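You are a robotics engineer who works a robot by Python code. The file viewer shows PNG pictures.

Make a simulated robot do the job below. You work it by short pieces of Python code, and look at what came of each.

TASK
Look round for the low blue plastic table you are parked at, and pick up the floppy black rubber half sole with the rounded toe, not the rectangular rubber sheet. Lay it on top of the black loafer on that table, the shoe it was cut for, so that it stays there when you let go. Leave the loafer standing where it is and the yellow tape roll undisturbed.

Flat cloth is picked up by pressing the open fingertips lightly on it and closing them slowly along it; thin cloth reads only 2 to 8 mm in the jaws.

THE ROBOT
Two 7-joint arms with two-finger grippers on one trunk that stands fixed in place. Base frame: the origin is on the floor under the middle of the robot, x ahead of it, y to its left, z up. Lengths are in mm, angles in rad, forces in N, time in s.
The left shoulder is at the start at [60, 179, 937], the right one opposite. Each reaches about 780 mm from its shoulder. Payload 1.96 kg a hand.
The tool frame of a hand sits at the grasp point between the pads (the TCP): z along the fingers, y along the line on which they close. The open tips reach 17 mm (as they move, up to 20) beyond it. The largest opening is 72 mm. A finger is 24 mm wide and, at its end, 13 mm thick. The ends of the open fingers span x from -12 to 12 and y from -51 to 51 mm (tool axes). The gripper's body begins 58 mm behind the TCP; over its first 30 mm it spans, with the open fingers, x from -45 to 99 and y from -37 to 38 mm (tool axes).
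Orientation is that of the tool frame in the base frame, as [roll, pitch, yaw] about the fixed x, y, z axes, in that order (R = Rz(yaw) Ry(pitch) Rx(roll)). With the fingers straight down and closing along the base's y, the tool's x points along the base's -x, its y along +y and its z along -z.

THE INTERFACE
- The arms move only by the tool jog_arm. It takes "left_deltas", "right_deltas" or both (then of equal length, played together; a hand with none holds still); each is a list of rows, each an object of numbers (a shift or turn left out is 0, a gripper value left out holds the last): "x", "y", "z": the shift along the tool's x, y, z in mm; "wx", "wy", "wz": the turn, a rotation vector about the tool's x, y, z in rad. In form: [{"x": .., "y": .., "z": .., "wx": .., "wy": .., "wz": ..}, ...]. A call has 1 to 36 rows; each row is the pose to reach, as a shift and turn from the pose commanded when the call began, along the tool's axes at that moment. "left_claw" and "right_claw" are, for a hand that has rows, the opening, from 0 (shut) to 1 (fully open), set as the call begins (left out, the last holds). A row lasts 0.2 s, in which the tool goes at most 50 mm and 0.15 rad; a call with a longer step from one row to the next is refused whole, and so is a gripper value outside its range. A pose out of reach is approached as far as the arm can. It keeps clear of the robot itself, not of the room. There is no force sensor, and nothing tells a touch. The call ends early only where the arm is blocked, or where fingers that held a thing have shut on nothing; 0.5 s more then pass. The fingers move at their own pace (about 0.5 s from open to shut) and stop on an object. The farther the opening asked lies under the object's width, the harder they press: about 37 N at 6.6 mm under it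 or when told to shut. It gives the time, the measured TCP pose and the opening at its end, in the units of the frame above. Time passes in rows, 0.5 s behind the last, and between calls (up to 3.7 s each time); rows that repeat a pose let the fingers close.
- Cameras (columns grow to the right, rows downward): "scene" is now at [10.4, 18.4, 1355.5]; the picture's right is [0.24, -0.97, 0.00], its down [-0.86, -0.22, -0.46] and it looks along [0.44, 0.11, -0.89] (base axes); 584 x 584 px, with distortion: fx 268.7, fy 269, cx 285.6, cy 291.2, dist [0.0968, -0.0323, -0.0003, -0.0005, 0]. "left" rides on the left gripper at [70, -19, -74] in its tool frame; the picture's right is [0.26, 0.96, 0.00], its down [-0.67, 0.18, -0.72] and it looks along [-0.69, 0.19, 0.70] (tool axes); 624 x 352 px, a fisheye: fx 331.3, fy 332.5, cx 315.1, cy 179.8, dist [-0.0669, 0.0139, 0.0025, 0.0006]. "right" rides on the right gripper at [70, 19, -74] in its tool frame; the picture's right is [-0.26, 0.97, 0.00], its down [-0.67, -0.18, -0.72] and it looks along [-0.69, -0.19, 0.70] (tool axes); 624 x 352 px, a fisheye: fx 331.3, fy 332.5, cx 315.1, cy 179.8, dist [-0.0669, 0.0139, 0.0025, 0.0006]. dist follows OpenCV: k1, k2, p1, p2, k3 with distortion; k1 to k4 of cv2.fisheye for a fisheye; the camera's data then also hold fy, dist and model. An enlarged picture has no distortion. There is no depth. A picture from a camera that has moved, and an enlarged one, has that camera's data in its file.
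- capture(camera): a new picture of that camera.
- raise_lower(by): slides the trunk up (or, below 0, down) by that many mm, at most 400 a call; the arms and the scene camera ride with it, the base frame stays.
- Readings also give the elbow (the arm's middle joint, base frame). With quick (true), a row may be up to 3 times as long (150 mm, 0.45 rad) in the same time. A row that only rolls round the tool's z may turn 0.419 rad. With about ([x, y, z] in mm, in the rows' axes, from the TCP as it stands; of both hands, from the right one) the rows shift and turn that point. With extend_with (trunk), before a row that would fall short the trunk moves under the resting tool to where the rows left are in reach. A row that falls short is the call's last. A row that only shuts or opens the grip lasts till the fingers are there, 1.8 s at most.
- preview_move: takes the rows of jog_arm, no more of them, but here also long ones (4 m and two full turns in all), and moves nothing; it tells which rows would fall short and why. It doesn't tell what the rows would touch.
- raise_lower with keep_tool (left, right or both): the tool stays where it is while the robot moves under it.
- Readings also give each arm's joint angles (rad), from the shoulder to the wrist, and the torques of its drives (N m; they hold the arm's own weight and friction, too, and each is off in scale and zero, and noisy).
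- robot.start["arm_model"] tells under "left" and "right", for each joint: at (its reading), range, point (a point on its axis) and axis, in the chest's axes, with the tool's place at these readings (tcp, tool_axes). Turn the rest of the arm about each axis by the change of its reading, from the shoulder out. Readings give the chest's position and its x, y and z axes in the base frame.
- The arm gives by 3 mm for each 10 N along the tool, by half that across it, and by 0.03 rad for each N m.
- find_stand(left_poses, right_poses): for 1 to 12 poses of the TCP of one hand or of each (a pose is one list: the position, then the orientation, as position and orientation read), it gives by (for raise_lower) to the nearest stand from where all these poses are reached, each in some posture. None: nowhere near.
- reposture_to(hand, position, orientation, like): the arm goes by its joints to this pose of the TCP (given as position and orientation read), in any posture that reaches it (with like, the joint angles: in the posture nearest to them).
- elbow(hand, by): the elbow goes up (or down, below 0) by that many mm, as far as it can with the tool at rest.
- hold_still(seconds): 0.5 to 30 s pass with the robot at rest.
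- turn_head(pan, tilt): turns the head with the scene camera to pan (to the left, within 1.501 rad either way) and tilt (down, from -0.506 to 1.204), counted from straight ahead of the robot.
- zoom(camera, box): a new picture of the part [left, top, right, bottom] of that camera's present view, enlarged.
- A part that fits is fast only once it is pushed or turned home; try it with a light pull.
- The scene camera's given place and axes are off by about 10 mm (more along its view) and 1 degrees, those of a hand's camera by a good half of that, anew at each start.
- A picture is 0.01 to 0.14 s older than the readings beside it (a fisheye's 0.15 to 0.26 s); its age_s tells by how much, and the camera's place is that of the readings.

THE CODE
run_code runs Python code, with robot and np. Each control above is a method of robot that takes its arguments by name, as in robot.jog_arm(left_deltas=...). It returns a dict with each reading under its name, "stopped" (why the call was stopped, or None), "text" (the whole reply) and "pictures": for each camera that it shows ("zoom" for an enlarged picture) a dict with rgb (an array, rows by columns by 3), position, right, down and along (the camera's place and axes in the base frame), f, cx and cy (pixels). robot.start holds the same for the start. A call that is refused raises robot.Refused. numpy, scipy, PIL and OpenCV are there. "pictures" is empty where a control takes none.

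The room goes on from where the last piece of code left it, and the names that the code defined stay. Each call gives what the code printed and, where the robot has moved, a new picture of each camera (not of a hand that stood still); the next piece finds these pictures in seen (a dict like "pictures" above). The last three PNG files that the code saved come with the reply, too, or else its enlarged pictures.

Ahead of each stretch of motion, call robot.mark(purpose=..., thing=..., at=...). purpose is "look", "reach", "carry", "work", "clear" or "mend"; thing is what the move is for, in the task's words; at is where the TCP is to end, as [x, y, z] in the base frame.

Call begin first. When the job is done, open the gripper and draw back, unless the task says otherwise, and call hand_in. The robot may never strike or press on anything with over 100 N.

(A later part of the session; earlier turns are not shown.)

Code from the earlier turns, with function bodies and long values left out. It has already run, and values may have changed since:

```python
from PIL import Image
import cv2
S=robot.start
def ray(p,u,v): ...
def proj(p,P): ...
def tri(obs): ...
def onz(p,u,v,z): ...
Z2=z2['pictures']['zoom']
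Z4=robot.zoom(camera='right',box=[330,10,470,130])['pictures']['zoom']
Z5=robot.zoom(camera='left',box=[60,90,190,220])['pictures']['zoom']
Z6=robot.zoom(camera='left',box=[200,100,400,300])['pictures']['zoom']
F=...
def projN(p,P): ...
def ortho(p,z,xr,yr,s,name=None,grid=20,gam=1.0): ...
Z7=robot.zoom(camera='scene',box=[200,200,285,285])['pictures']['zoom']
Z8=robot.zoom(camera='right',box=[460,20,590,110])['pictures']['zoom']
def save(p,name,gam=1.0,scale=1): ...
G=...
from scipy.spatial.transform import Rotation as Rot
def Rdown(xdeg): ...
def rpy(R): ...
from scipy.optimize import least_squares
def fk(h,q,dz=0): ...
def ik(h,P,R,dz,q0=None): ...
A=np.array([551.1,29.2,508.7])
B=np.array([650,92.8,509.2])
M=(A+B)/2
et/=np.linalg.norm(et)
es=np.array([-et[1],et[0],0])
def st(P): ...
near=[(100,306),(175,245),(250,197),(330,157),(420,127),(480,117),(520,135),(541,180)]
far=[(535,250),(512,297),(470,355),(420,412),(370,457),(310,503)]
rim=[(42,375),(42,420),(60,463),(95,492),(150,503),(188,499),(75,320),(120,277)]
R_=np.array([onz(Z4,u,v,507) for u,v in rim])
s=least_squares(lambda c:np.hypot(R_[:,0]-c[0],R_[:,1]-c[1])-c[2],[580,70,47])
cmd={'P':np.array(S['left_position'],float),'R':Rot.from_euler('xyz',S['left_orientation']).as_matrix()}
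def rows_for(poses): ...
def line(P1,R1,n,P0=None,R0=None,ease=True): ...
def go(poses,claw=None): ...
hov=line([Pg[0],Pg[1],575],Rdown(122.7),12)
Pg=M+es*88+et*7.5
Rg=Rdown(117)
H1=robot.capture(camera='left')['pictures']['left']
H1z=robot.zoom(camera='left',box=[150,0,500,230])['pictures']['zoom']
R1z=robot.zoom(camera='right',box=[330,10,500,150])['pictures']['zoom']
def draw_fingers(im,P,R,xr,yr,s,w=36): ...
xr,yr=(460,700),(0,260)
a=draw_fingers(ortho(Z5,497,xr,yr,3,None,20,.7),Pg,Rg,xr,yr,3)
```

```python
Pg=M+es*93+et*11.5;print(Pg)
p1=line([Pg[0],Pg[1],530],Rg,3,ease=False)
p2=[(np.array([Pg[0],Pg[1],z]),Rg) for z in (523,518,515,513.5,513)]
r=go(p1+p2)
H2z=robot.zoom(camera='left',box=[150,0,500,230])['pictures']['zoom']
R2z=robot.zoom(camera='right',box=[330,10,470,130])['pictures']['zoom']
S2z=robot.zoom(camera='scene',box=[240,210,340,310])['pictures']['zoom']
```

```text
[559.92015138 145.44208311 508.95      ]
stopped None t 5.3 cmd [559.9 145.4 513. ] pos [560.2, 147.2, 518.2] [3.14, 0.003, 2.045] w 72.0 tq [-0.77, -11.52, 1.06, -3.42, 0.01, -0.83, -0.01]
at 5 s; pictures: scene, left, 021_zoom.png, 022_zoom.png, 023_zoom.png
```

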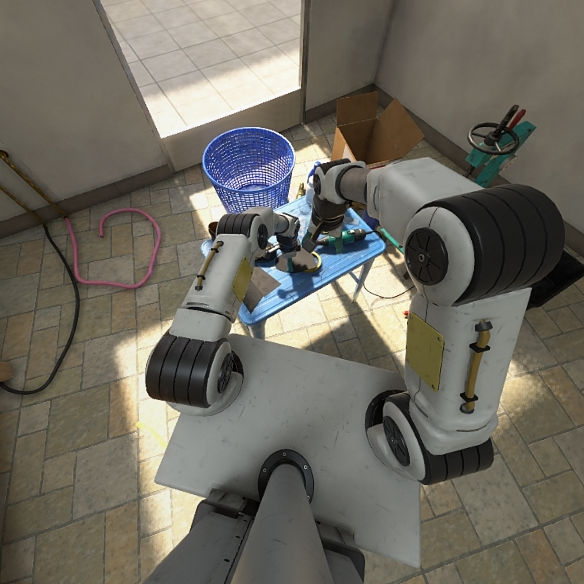

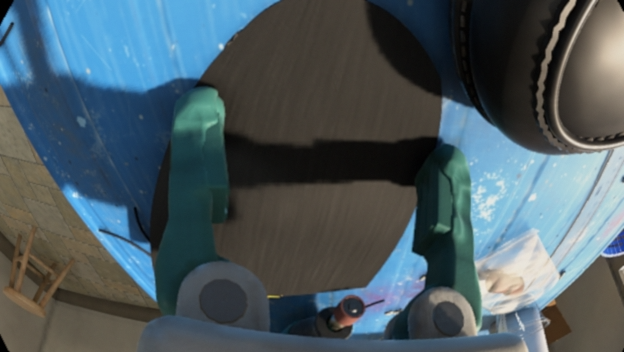

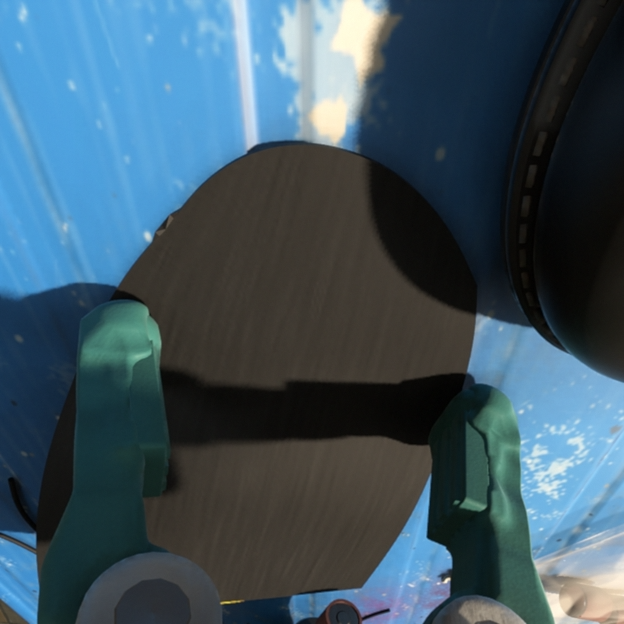

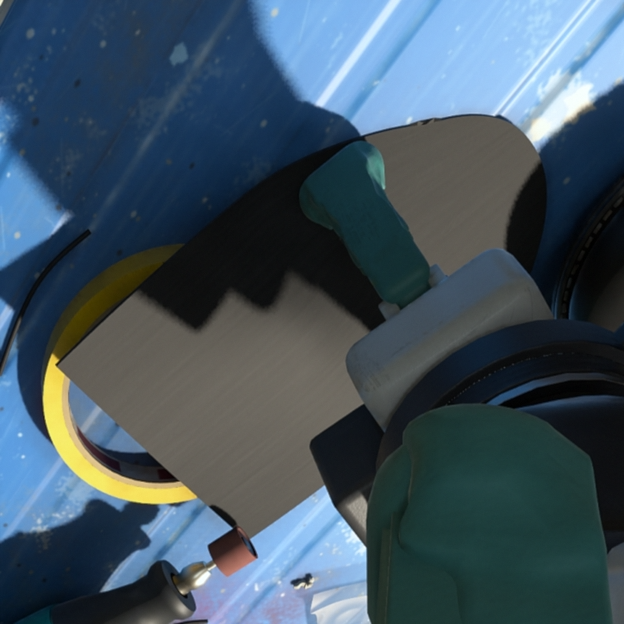

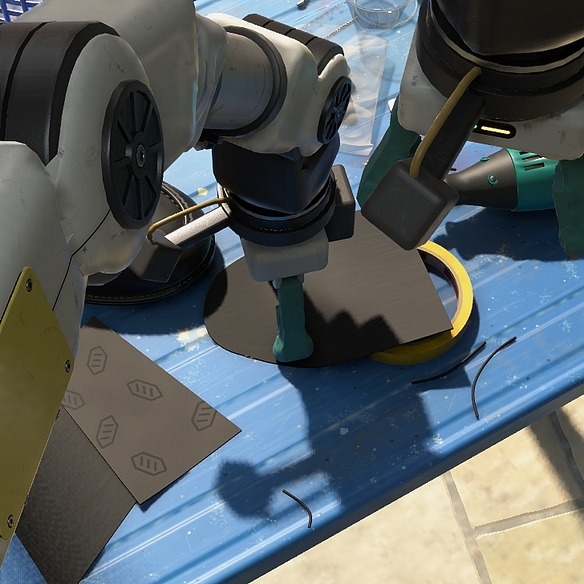

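```python
for c,z in ((0.85,513.7),(0.7,514.4),(0.55,515)):
    r=go([(np.array([Pg[0],Pg[1],z]),Rg)],claw=c)
H3z=robot.zoom(camera='left',box=[150,0,500,230])['pictures']['zoom']
R3z=robot.zoom(camera='right',box=[330,10,470,130])['pictures']['zoom']
S3z=robot.zoom(camera='scene',box=[240,210,340,310])['pictures']['zoom']
```

```text
stopped None t 6.4 cmd [559.9 145.4 513.7] pos [561.9, 146.7, 519.9] [-3.141, 0.005, 2.047] w 61.7 tq [-1.04, -10.02, 1.07, -1.8, 0.11, -0.45, -0.03]
stopped None t 6.9 cmd [559.9 145.4 514.4] pos [562.2, 146.1, 521.5] [-3.141, 0.002, 2.047] w 50.9 tq [-0.38, -10.49, -0.13, -1.85, -0.21, -0.39, 0.02]
stopped None t 7.7 cmd [559.9 145.4 515. ] pos [560.3, 146.2, 522.6] [3.14, 0.008, 2.048] w 39.8 tq [0.15, -10.05, -0.1, -2.33, -0.24, -0.26, -0.07]
at 8 s; pictures: scene, left, 028_zoom.png, 029_zoom.png, 030_zoom.png
```

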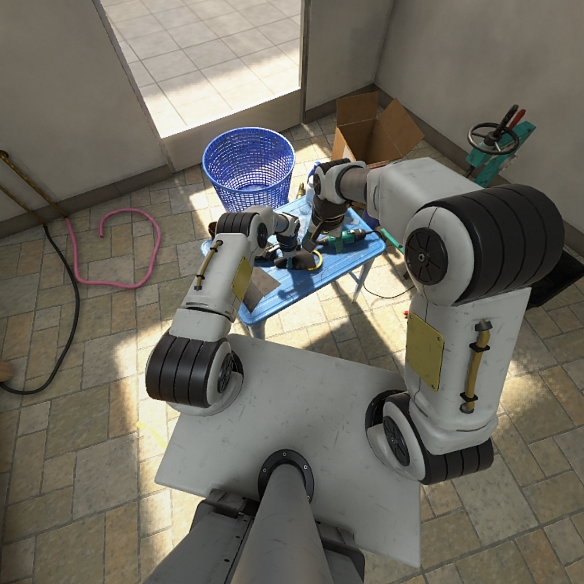

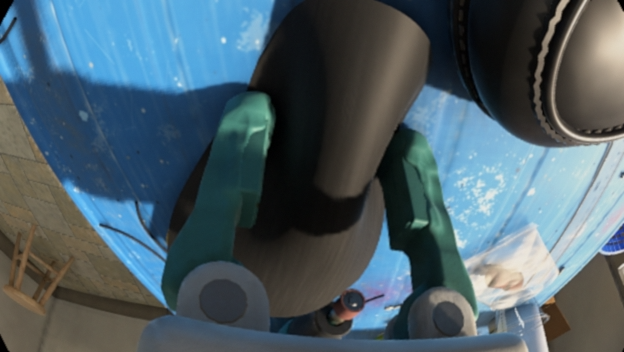

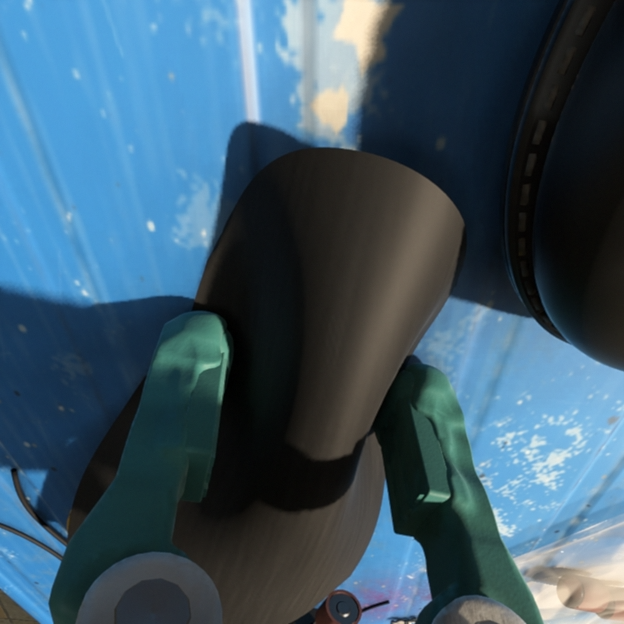

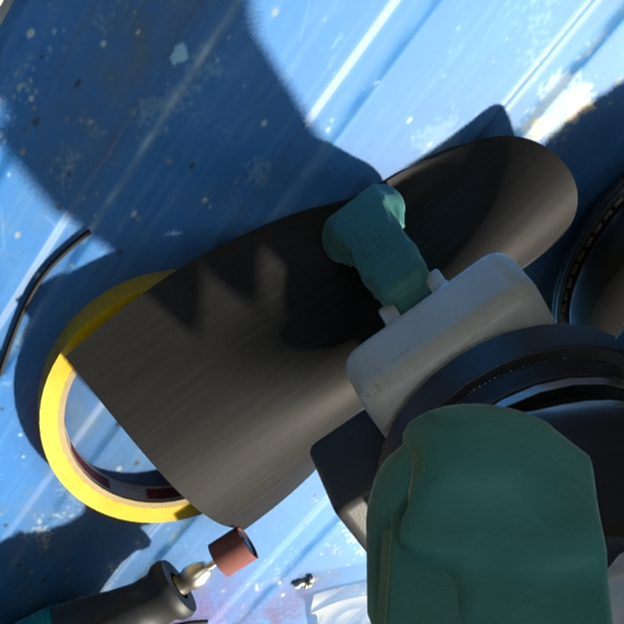

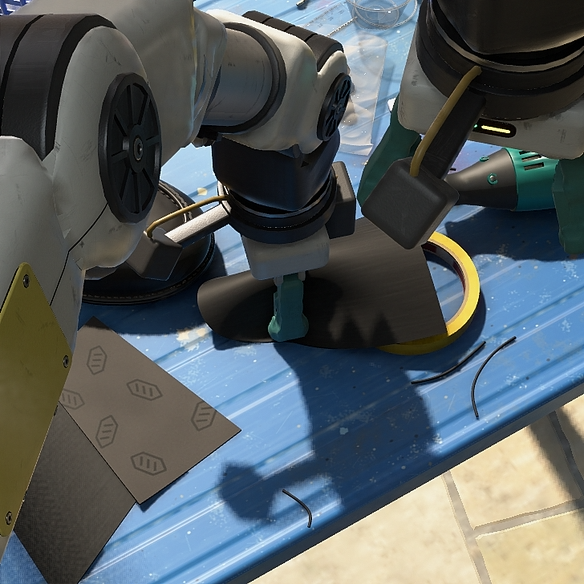

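```python
def tape(p,z=508,show=None):
    xr,yr=(500,660),(-10,150);s=4
    xs=np.arange(xr[1],xr[0],-1/s);ys=np.arange(yr[1],yr[0],-1/s)
    X,Y=np.meshgrid(xs,ys,indexing='ij')
    u,v=projN(p,np.stack([X,Y,np.full_like(X,z)],-1))
    im=cv2.remap(np.ascontiguousarray(p['rgb']).astype(np.uint8),u.astype(np.float32),v.astype(np.float32),cv2.INTER_LINEAR).astype(int)
    m=(im[...,0]>215)&(im[...,1]>200)&(im[...,2]<130)
    x,y=X[m],Y[m]
    f=least_squares(lambda c:np.hypot(x-c[0],y-c[1])-43,[580,70],loss='soft_l1')
    return f.x.round(1),m.sum()
for p in (Z4,R2z,R3z,Z2,S2z,S3z): print(tape(p))
ortho(Z4,508,(480,680),(0,220),3,'o1.png');ortho(R3z,508,(480,680),(0,220),3,'o2.png');ortho(S3z,508,(480,680),(0,220),3,'o3.png',gam=.7);
```

```text
(array([576.7,  69.7]), np.int64(10236))
(array([574.5,  69.4]), np.int64(8979))
(array([582.3,  66. ]), np.int64(9887))
(array([580. ,  71.1]), np.int64(8358))
(array([580.7,  71.4]), np.int64(7361))
(array([588.9,  68.5]), np.int64(8201))
at 8 s; pictures: o1.png, o2.png, o3.png
```

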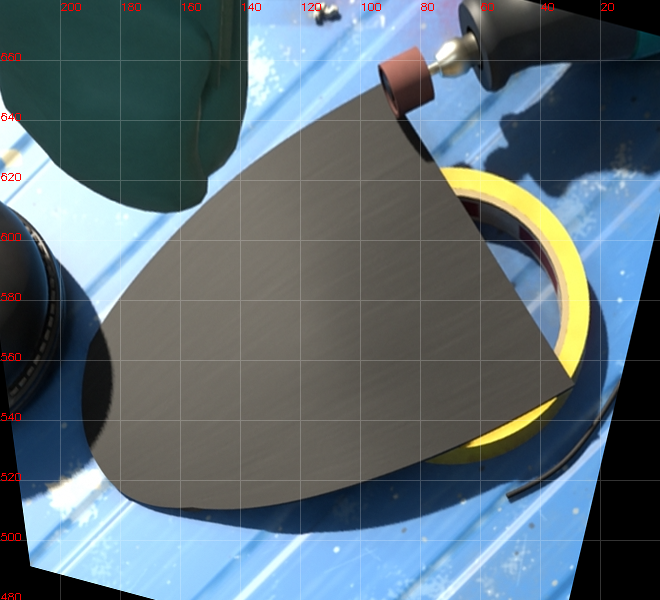

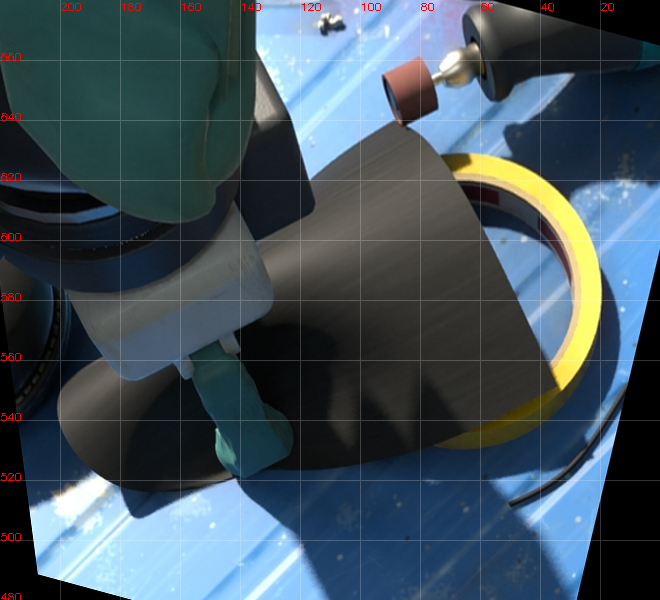

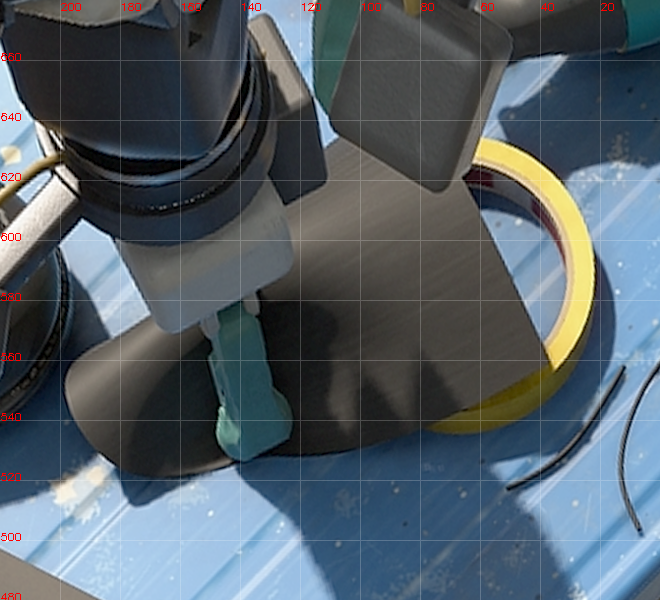

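```python
for c,z,d in ((0.4,516.5,2.5),(0.25,517.5,5)):
    P=Pg+es*d-et*d*0.3
    r=go([(np.array([P[0],P[1],z]),Rg)],claw=c)
H4z=robot.zoom(camera='left',box=[150,0,500,230])['pictures']['zoom']
R4z=robot.zoom(camera='right',box=[330,10,470,130])['pictures']['zoom']
S4z=robot.zoom(camera='scene',box=[240,210,340,310])['pictures']['zoom']
print(tape(R4z),tape(S4z))
```

```text
stopped None t 8.6 cmd [557.9 147.1 516.5] pos [560.6, 146.8, 522.7] [3.141, 0.01, 2.04] w 27.9 tq [0.79, -11.12, -0.75, -2.58, -0.39, 0.06, -0.07]
stopped None t 9.4 cmd [556.  148.8 517.5] pos [557.2, 148.9, 521.8] [3.14, 0.003, 2.043] w 16.6 tq [-0.17, -13.38, -0.16, -2.67, -0.25, 0.28, 0.0]
(array([592.6,  65.1]), np.int64(9125)) (array([599.1,  67.5]), np.int64(7992))
at 9 s; pictures: scene, left, 034_zoom.png, 035_zoom.png, 036_zoom.png
```

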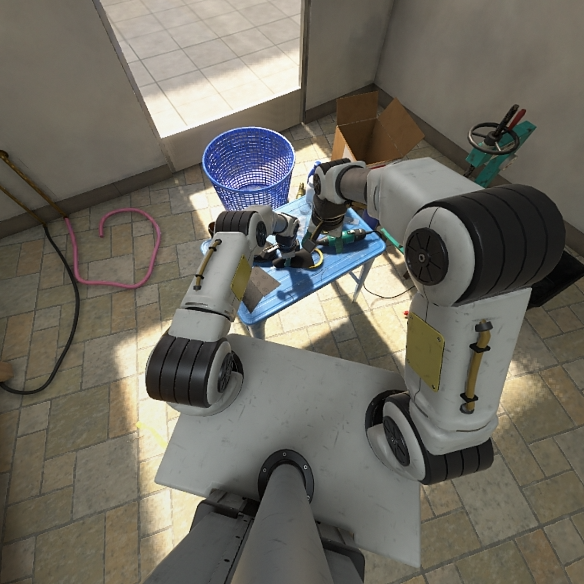

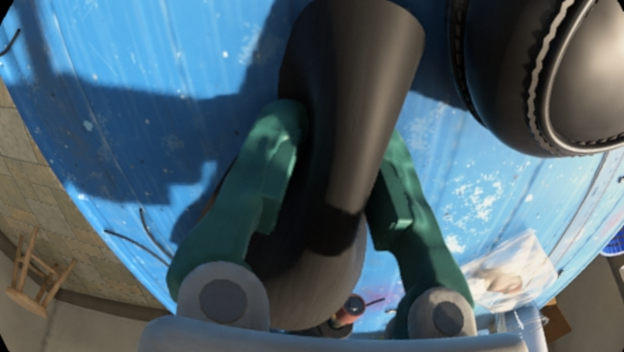

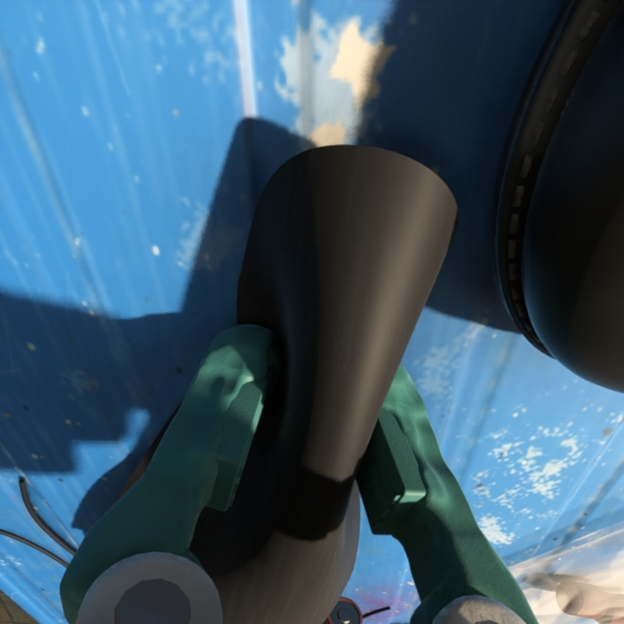

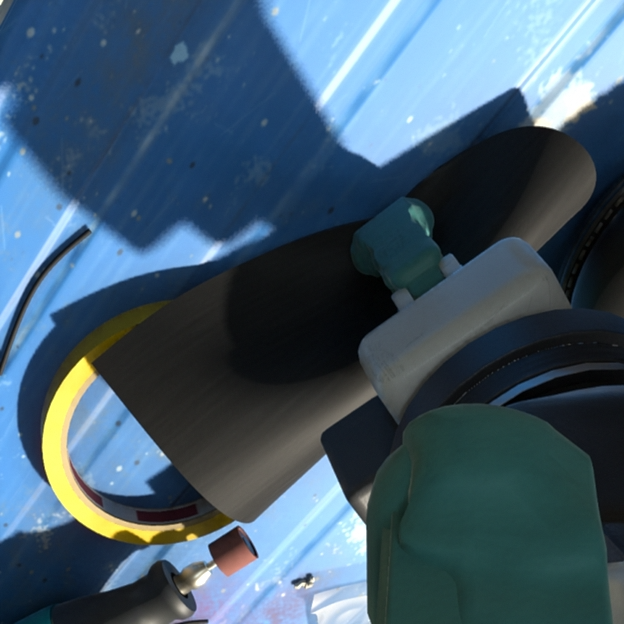

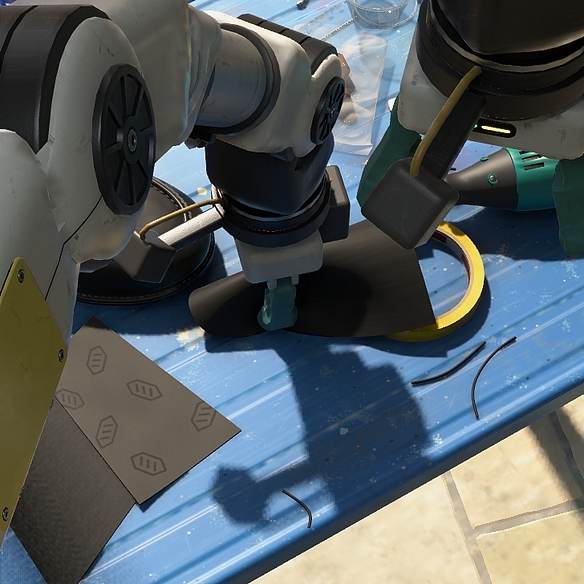

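```python
P0=cmd['P'].copy();d=-Rg[:,1]*7+np.array([-3,1,0])
r=go([(P0+d*t+np.array([0,0,0.5*t]),Rg) for t in (0.5,0.9,1,1)],claw=0.0)
H5z=robot.zoom(camera='left',box=[150,0,500,230])['pictures']['zoom']
R5z=robot.zoom(camera='right',box=[330,10,470,130])['pictures']['zoom']
S5z=robot.zoom(camera='scene',box=[240,210,340,310])['pictures']['zoom']
print(tape(R5z),tape(S5z))
```

```text
stopped None t 10.3 cmd [546.7 146.7 518. ] pos [548.6, 147.2, 520.6] [3.138, 0.003, 2.042] w 4.5 tq [-1.21, -13.72, 1.13, -3.2, 0.11, 0.26, 0.01]
(array([594.3,  66.2]), np.int64(10311)) (array([599. ,  67.6]), np.int64(8335))
at 10 s; pictures: scene, left, 039_zoom.png, 040_zoom.png, 041_zoom.png
```

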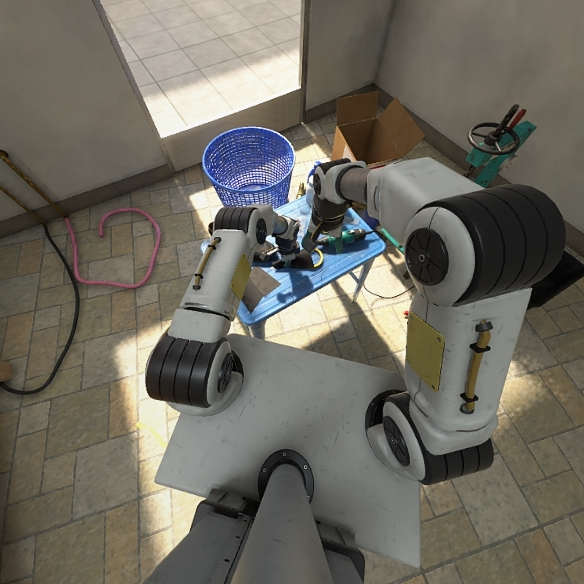

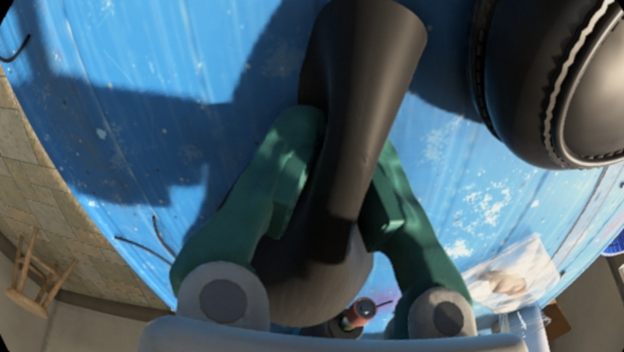

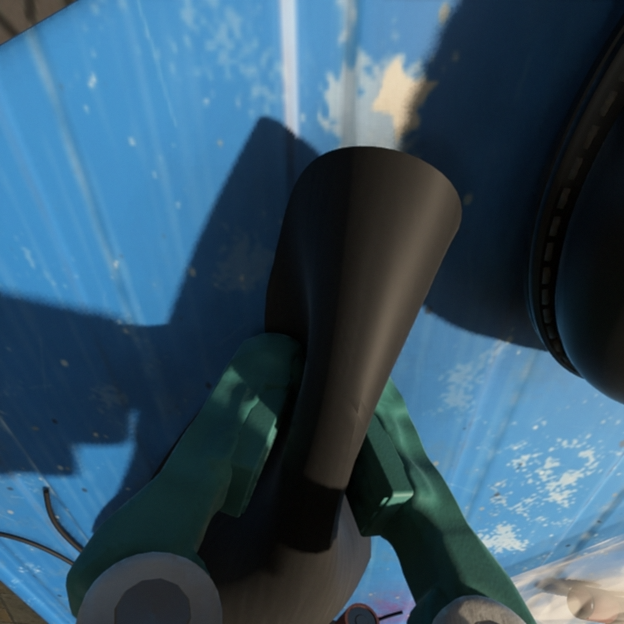

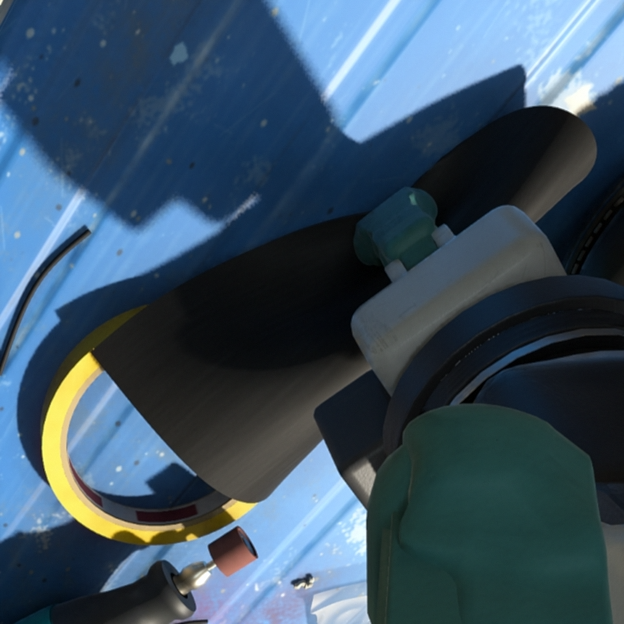

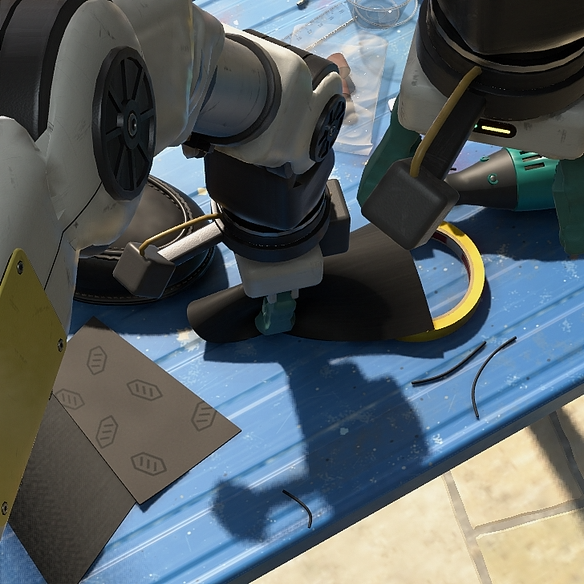

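```python
def bez(C,t):
    C=[np.array(c,float) for c in C]
    while len(C)>1: C=[a+(b-a)*t for a,b in zip(C,C[1:])]
    return C[0]
def slerp(R0,R1,t): return R0@Rot.from_rotvec(Rot.from_matrix(R0.T@R1).as_rotvec()*t).as_matrix()
def sm(t): t=np.clip(t,0,1);return t*t*(3-2*t)
Rp=Rot.from_euler('x',10,degrees=True).as_matrix()@Rdown(89)
print(Rp.round(2))
P0=cmd['P'].copy()
C=[P0,P0+[0,0,70],P0+[0,0,130],[570,220,645],[583,315,635]]
n=16
path=[(bez(C,sm(i/n)),slerp(Rg,Rp,sm((i/n-0.3)/0.7))) for i in range(1,n+1)]
print(np.array([p for p,_ in path]).round())
pv=robot.preview_move(left_deltas=rows_for(path))['text'];print(pv)
if 'every row' in pv:
    robot.mark(purpose='carry',thing='black rubber half sole',at=[583.,322.,597.])
    r=go(path)
    H6=robot.capture(camera='left')['pictures']['left']
    H6z=robot.zoom(camera='left',box=[130,0,520,352])['pictures']['zoom']
    R6z=robot.zoom(camera='right',box=[440,10,624,170])['pictures']['zoom']
    S6z=robot.zoom(camera='scene',box=[200,170,340,310])['pictures']['zoom']
```

```text
[[ 0.02  1.    0.  ]
 [ 0.98 -0.02  0.17]
 [ 0.17 -0.   -0.98]]
[[547. 147. 521.]
 [547. 147. 530.]
 [547. 147. 543.]
 [547. 148. 560.]
 [548. 150. 577.]
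 [549. 155. 595.]
 [551. 163. 611.]
 [555. 176. 623.]
 [559. 192. 632.]
 [564. 213. 637.]
 [569. 236. 640.]
 [574. 260. 639.]
 [578. 281. 638.]
 [581. 299. 637.]
 [582. 311. 635.]
 [583. 315. 635.]]
every row is in reach
stopped None t 14.5 cmd [583. 315. 635.] pos [583.9, 316.1, 635.6] [-3.138, -0.173, 1.557] w 4.5 tq [-0.96, -18.99, 1.58, -5.87, -0.06, -0.04, -0.02]
at 15 s; pictures: scene, left, 046_zoom.png, 047_zoom.png, 048_zoom.png
```

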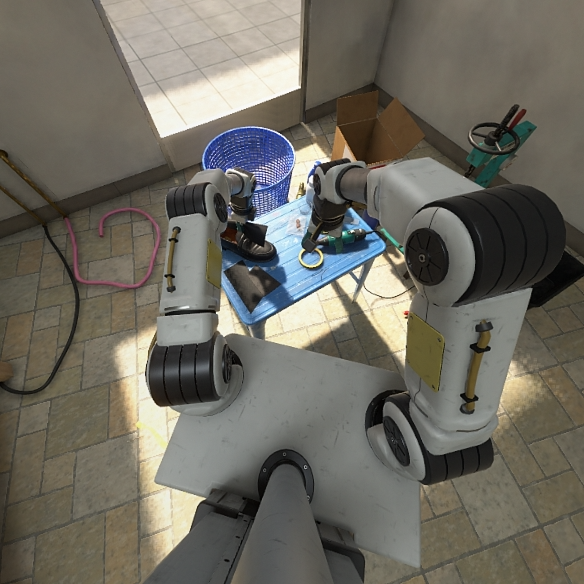

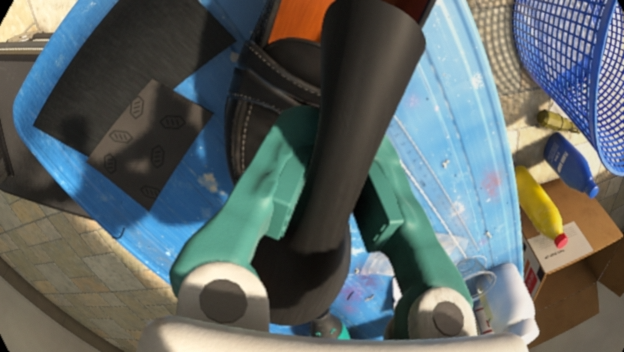

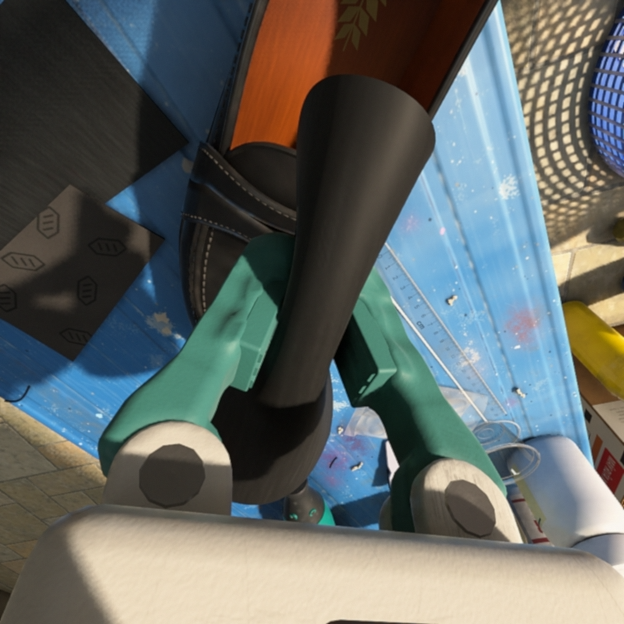

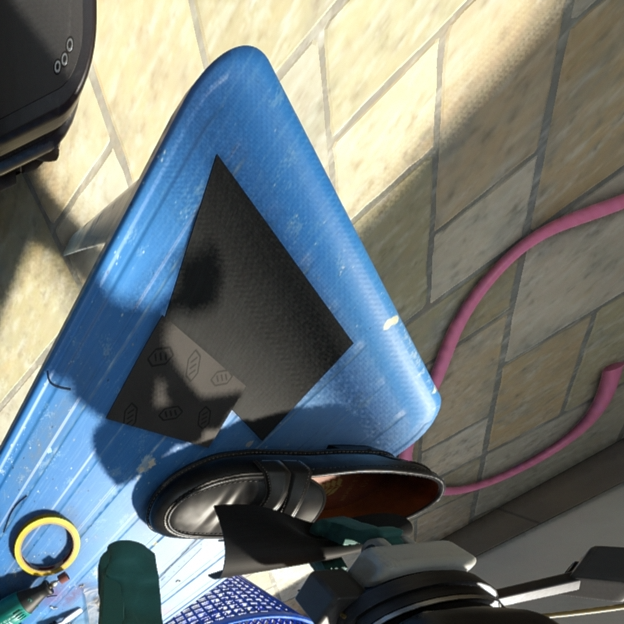

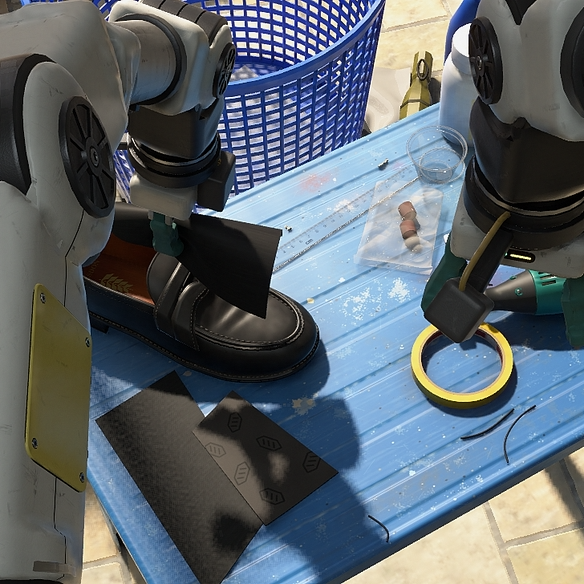

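```python
S7=robot.zoom(camera='scene',box=[200,200,285,285])['pictures']['zoom']
R7=robot.zoom(camera='right',box=[460,20,590,130])['pictures']['zoom']
T7=robot.zoom(camera='right',box=[330,10,470,130])['pictures']['zoom']
save(S7,'a.png',.6,1.5);save(R7,'b.png',.6,1.5)
a=ortho(Z4,508,(510,670),(0,160),4);b=ortho(T7,508,(510,670),(0,160),4)
Image.fromarray(np.hstack([a,b])).save('c.png')
print(tape(T7))
```

```text
(array([592.4,  65.1]), np.int64(16157))
at 15 s; pictures: a.png, b.png, c.png
```

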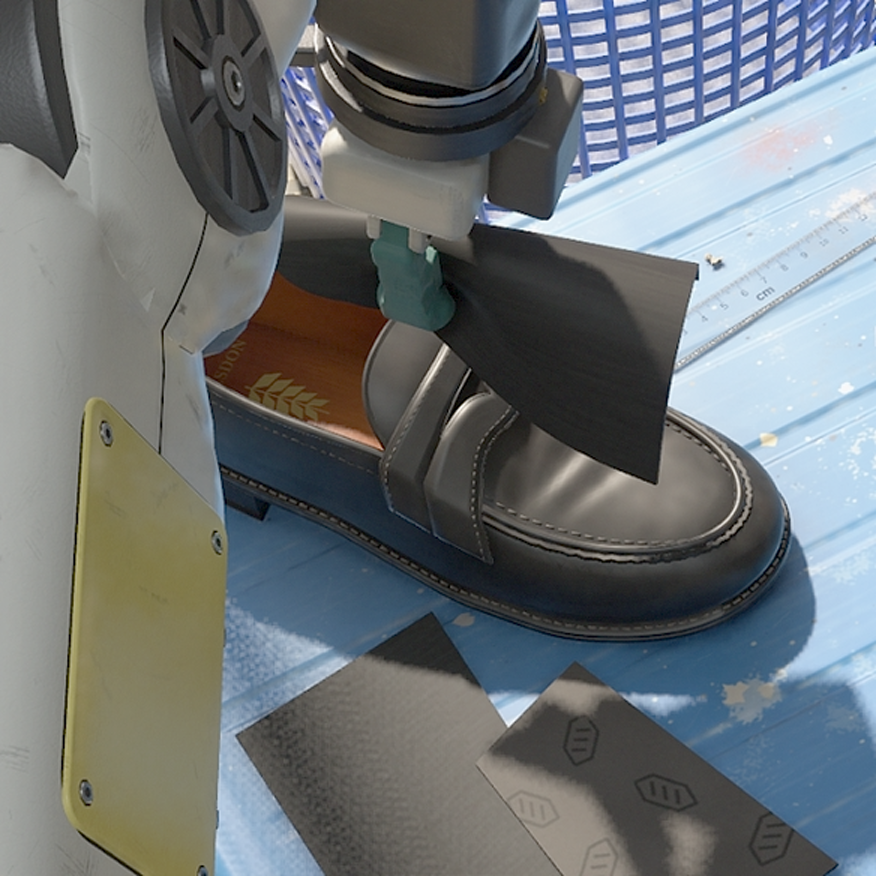

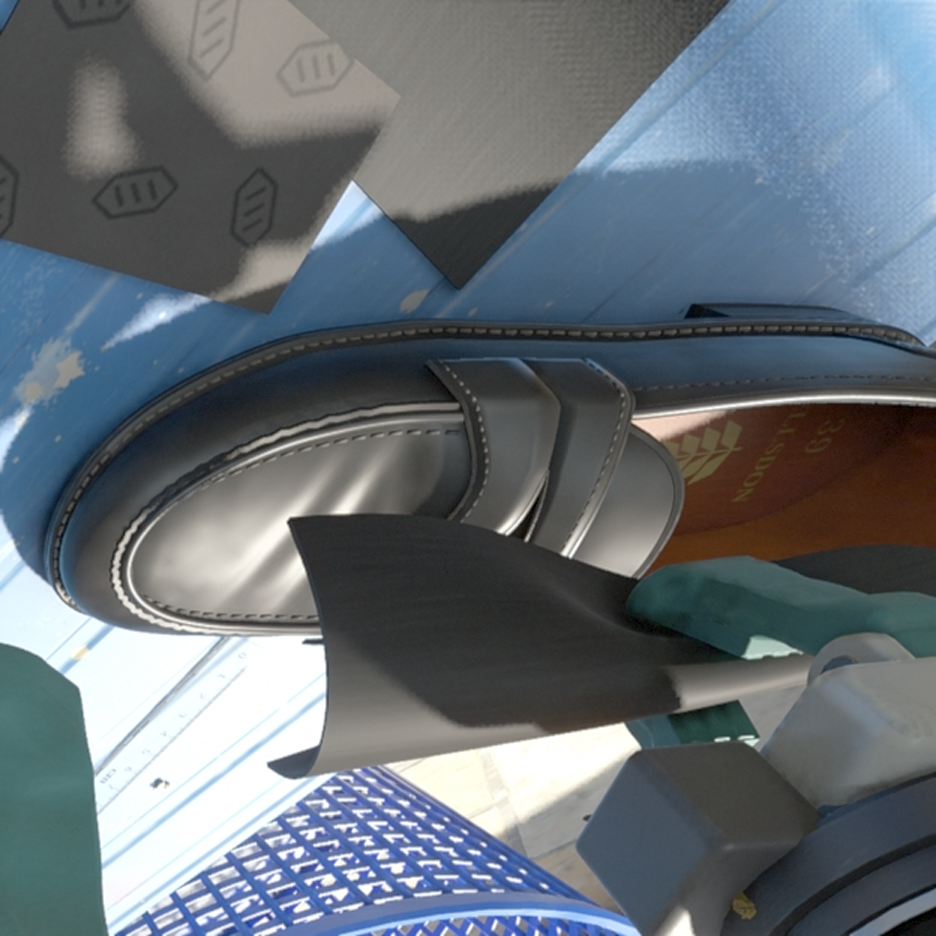

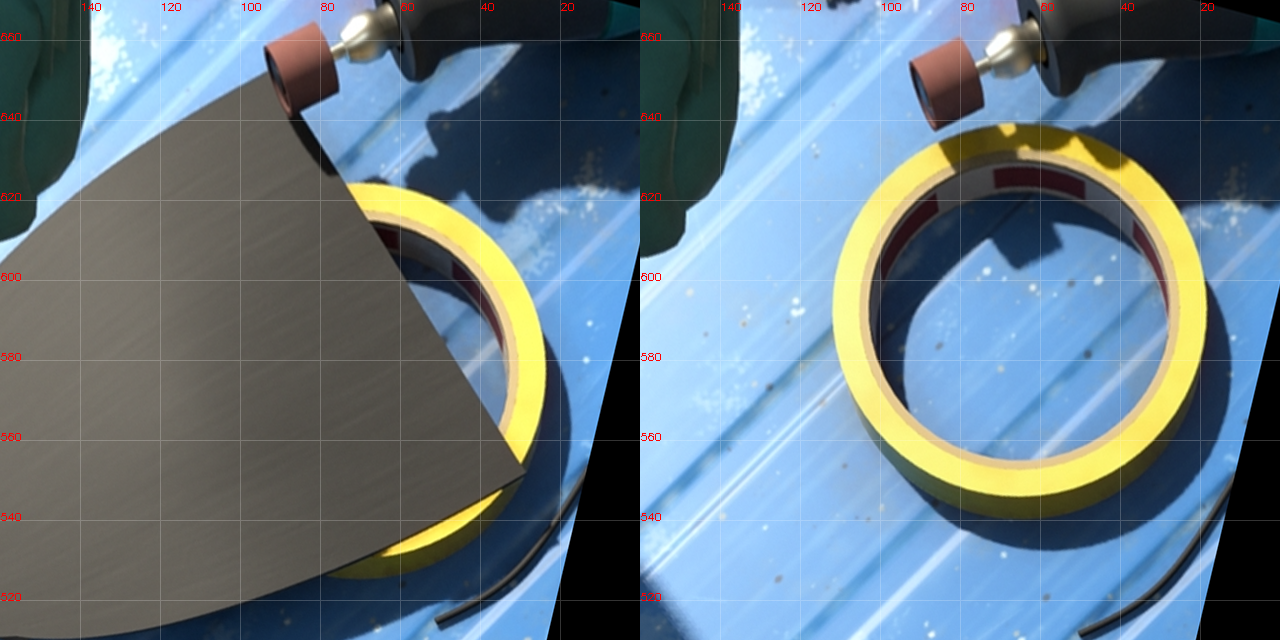

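```python
ALL={**F,**G}
use=[k for k,o in ALL.items() if len(o)==3 and k not in('tongue_tip','heeltop')]
def adj(p,c):
    q=dict(p);R=Rot.from_rotvec(c[3:]).as_matrix();q['position']=p['position']+c[:3]
    for k in('right','down','along'):q[k]=R@p[k]
    return q
X3={k:tri(ALL[k][1:])[0] for k in use}
def res(c):
    o=[]
    for k in use:
        p,u,v=ALL[k][0];o+=list((proj(adj(p,c),X3[k])-[u,v])/p['f']*1000/0.5)
    return np.r_[o,c[:3]/10,c[3:]/0.017]
cs=least_squares(res,np.zeros(6));print(cs.x.round(4),np.abs(cs.fun).max());cs=cs.x
print('near corner',tri([(adj(S7,cs),657/1.5,485/1.5),(R7,288/1.5,520/1.5)]))
print('far corner',tri([(adj(S7,cs),699/1.5,280/1.5),(R7,267/1.5,765/1.5)]))
for k in('strap_far_front','notch','strap_near_front'):
    o=G[k];print(k,tri([(adj(o[0][0],cs),)+o[0][1:],o[1]]))
print('close view',tri([(H6z,183,214),(Z8,281,264),(Z6,181,223)]),tri([(H6z,189,143),(Z8,303,216),(Z6,251,172)]),tri([(H6z,165,239),(Z8,174,233),(Z6,118,128)]))
# seam curve: match by nearest rays
seamR=[(305,300),(250,298),(200,305),(150,323),(110,350),(85,380),(76,408),(85,428),(110,440),(150,445),(200,443)]
seamS=[(325,345),(350,356),(380,366),(420,372),(455,369),(480,358),(497,340),(500,320),(490,303),(470,287),(440,270),(410,256),(385,245)]
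from scipy.interpolate import splprep,splev
tck,_=splprep(np.array(seamS).T,s=4);dense=np.array(splev(np.linspace(0,1,300),tck)).T
Z7a=adj(Z7,cs)
for u,v in seamR:
    c=[tri([(Z8,u,v),(Z7a,a,b)]) for a,b in dense];c=[x for x in c if 520<x[0][2]<570]
    if c: print((u,v),min(c,key=lambda x:x[1][0]))
ims=[ortho(p,545,(510,660),(180,400),3,None,20,.6) for p in(Z8,Z7a,H6z,H1)]
Image.fromarray(np.vstack([np.hstack(ims[:2]),np.hstack(ims[2:])])).save('a.png')
```

```text
[-8.24180e+00  2.94720e+00  2.11528e+01  1.00000e-03  7.60000e-03
 -7.50000e-03] 2.115279341234048
near corner (array([540.7, 232.9, 588.4]), [0.8, 0.8])
far corner (array([621.6, 239.5, 600.2]), [0.5, 0.5])
strap_far_front (array([627. , 285.9, 533.7]), [0.1, 0.1])
notch (array([583.8, 309.4, 563.5]), [0.1, 0.1])
strap_near_front (array([532.5, 297.1, 532.4]), [0.4, 0.4])
close view (array([535.1, 295.5, 532.4]), [5.1, 2.9, 2.5]) (array([529.9, 321.1, 498.7]), [5.1, 3.1, 2.3]) (array([521.3, 262.9, 498.6]), [5.0, 2.6, 2.7])
(305, 300) (array([542.6, 300.4, 549. ]), [1.9, 1.9])
(250, 298) (array([542.1, 283.5, 539.5]), [0.1, 0.1])
(200, 305) (array([537. , 258.8, 544.2]), [0.0, 0.0])
(150, 323) (array([535.1, 233. , 553.6]), [0.2, 0.2])
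(110, 350) (array([558.4, 231.6, 524.9]), [0.0, 0.0])
(85, 380) (array([564.9, 215.9, 537. ]), [0.1, 0.1])
(76, 408) (array([579.1, 213.2, 537.9]), [0.1, 0.1])
(85, 428) (array([590. , 217.9, 541.4]), [0.1, 0.1])
(110, 440) (array([606.4, 236.2, 533.4]), [0.0, 0.0])
(150, 445) (array([619.5, 261.6, 527.6]), [0.0, 0.0])
(200, 443) (array([614.3, 278.3, 543.1]), [0.0, 0.0])
at 15 s; pictures: a.png
```

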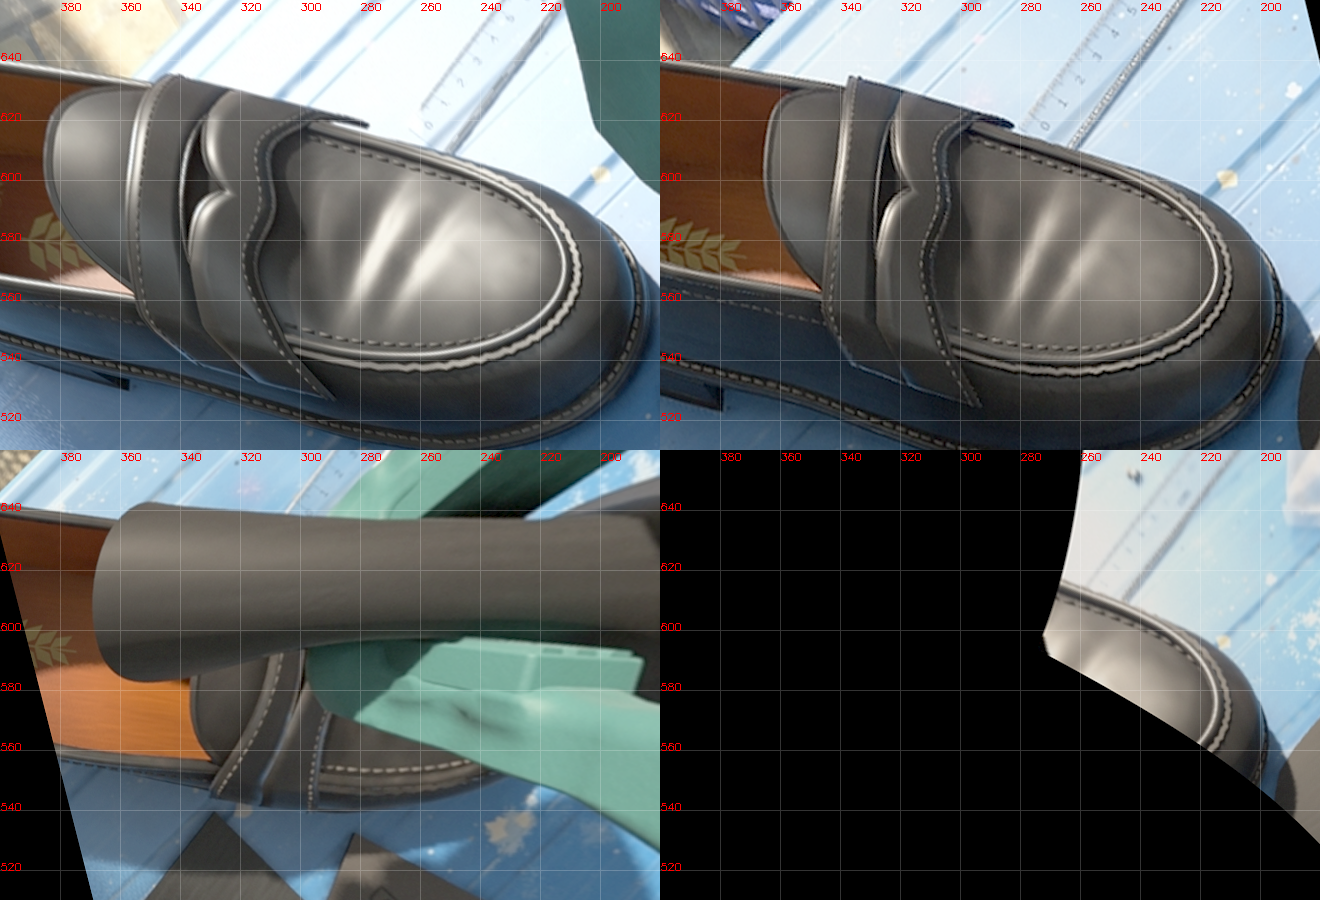

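```python
Rp2=Rot.from_euler('x',12,degrees=True).as_matrix()@Rdown(88)
robot.mark(purpose='carry',thing='black rubber half sole',at=[584.,328.,597.])
r=go(line([584,328,597],Rp2,6))
S8=robot.zoom(camera='scene',box=[200,200,285,285])['pictures']['zoom']
R8=robot.zoom(camera='right',box=[460,20,590,130])['pictures']['zoom']
H8=robot.zoom(camera='left',box=[130,0,520,300])['pictures']['zoom']
save(S8,'a.png',.6);save(R8,'b.png',.6);save(H8,'c.png',.6)
```

```text
stopped None t 16.2 cmd [584. 328. 597.] pos [585.2, 326.0, 601.2] [-3.136, -0.208, 1.534] w 3.2 tq [0.65, -14.85, -0.17, -4.67, -0.29, 0.0, -0.02]
at 16 s; pictures: scene, left, a.png, b.png, c.png
```

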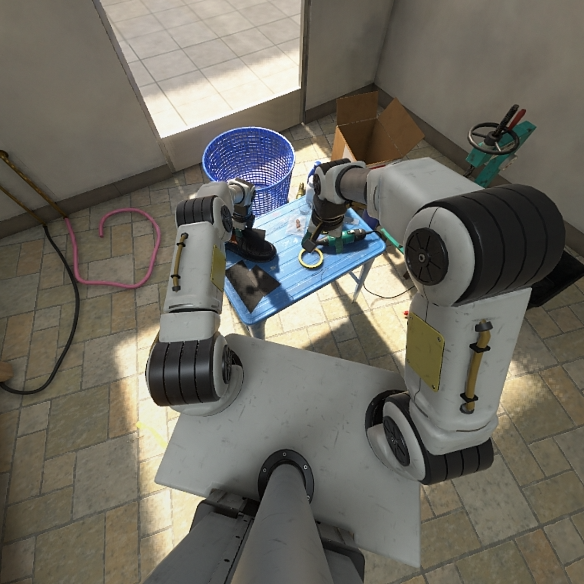

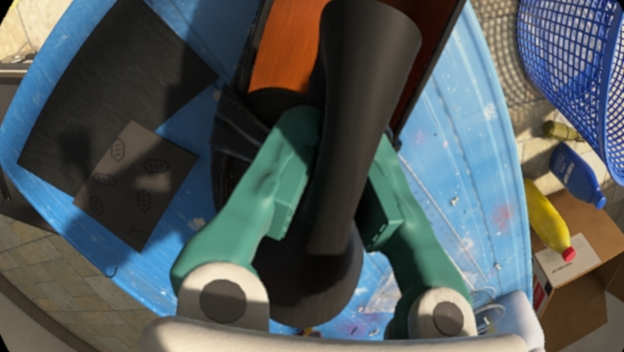

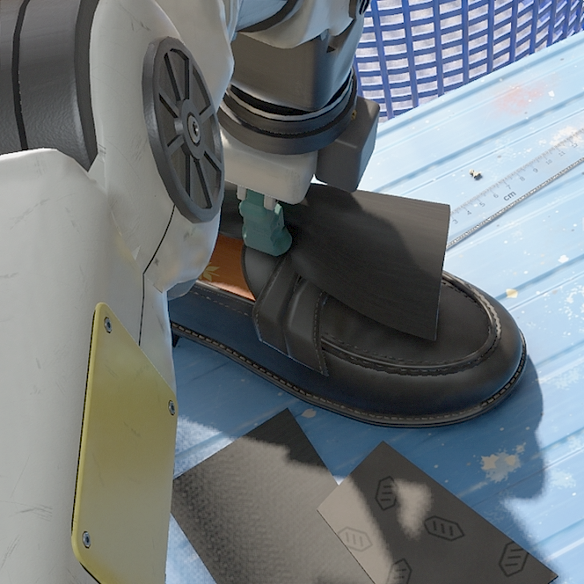

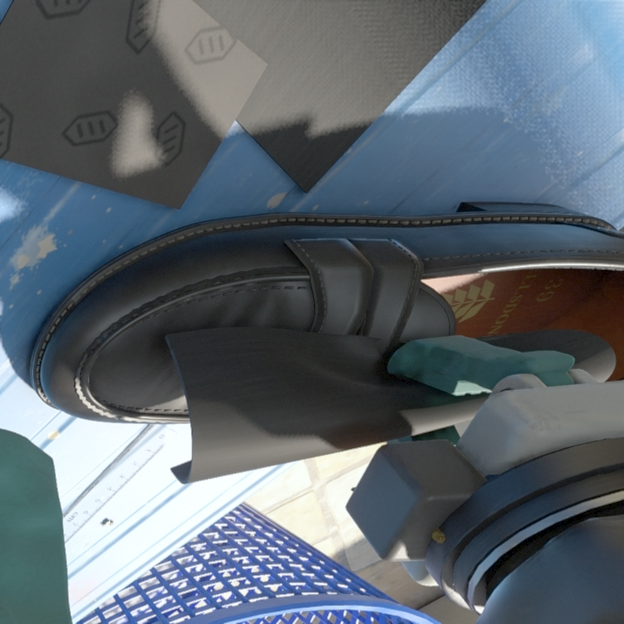

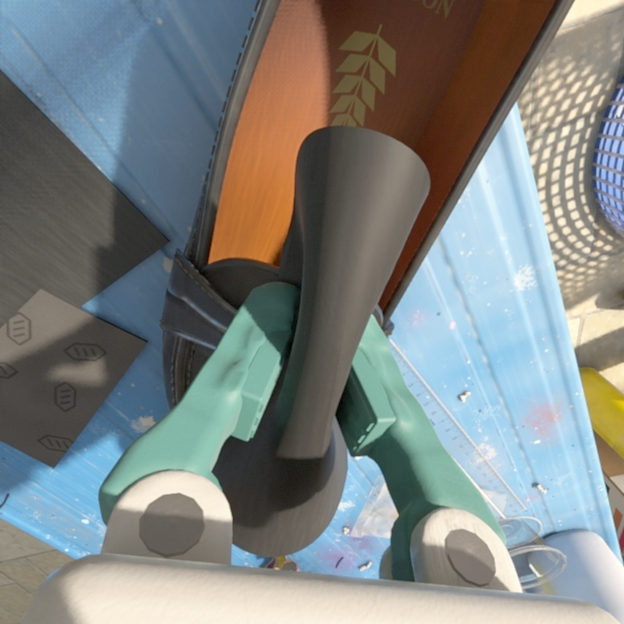

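```python
robot.mark(purpose='clear',thing='black rubber half sole',at=[584.,315.,660.])
for c,z in ((0.25,599),(0.55,599)):
    r=go([(np.array([584,328,z]),Rp2)],claw=c)
def look3():
    a=robot.zoom(camera='scene',box=[200,200,285,285])['pictures']['zoom']
    b=robot.zoom(camera='right',box=[460,20,590,130])['pictures']['zoom']
    c=robot.zoom(camera='left',box=[130,0,520,300])['pictures']['zoom']
    save(a,'a.png',.6);save(b,'b.png',.6);save(c,'c.png',.6);return a,b,c
V9=look3()
```

```text
stopped None t 16.9 cmd [584. 328. 599.] pos [583.8, 327.7, 600.2] [-3.134, -0.208, 1.534] w 18.3 tq [0.22, -18.03, 0.53, -5.15, -0.21, -0.15, -0.03]
stopped None t 17.5 cmd [584. 328. 599.] pos [584.1, 327.6, 600.3] [-3.132, -0.207, 1.533] w 39.6 tq [-0.74, -19.12, 1.14, -5.8, -0.11, -0.15, 0.01]
at 18 s; pictures: scene, left, a.png, b.png, c.png
```

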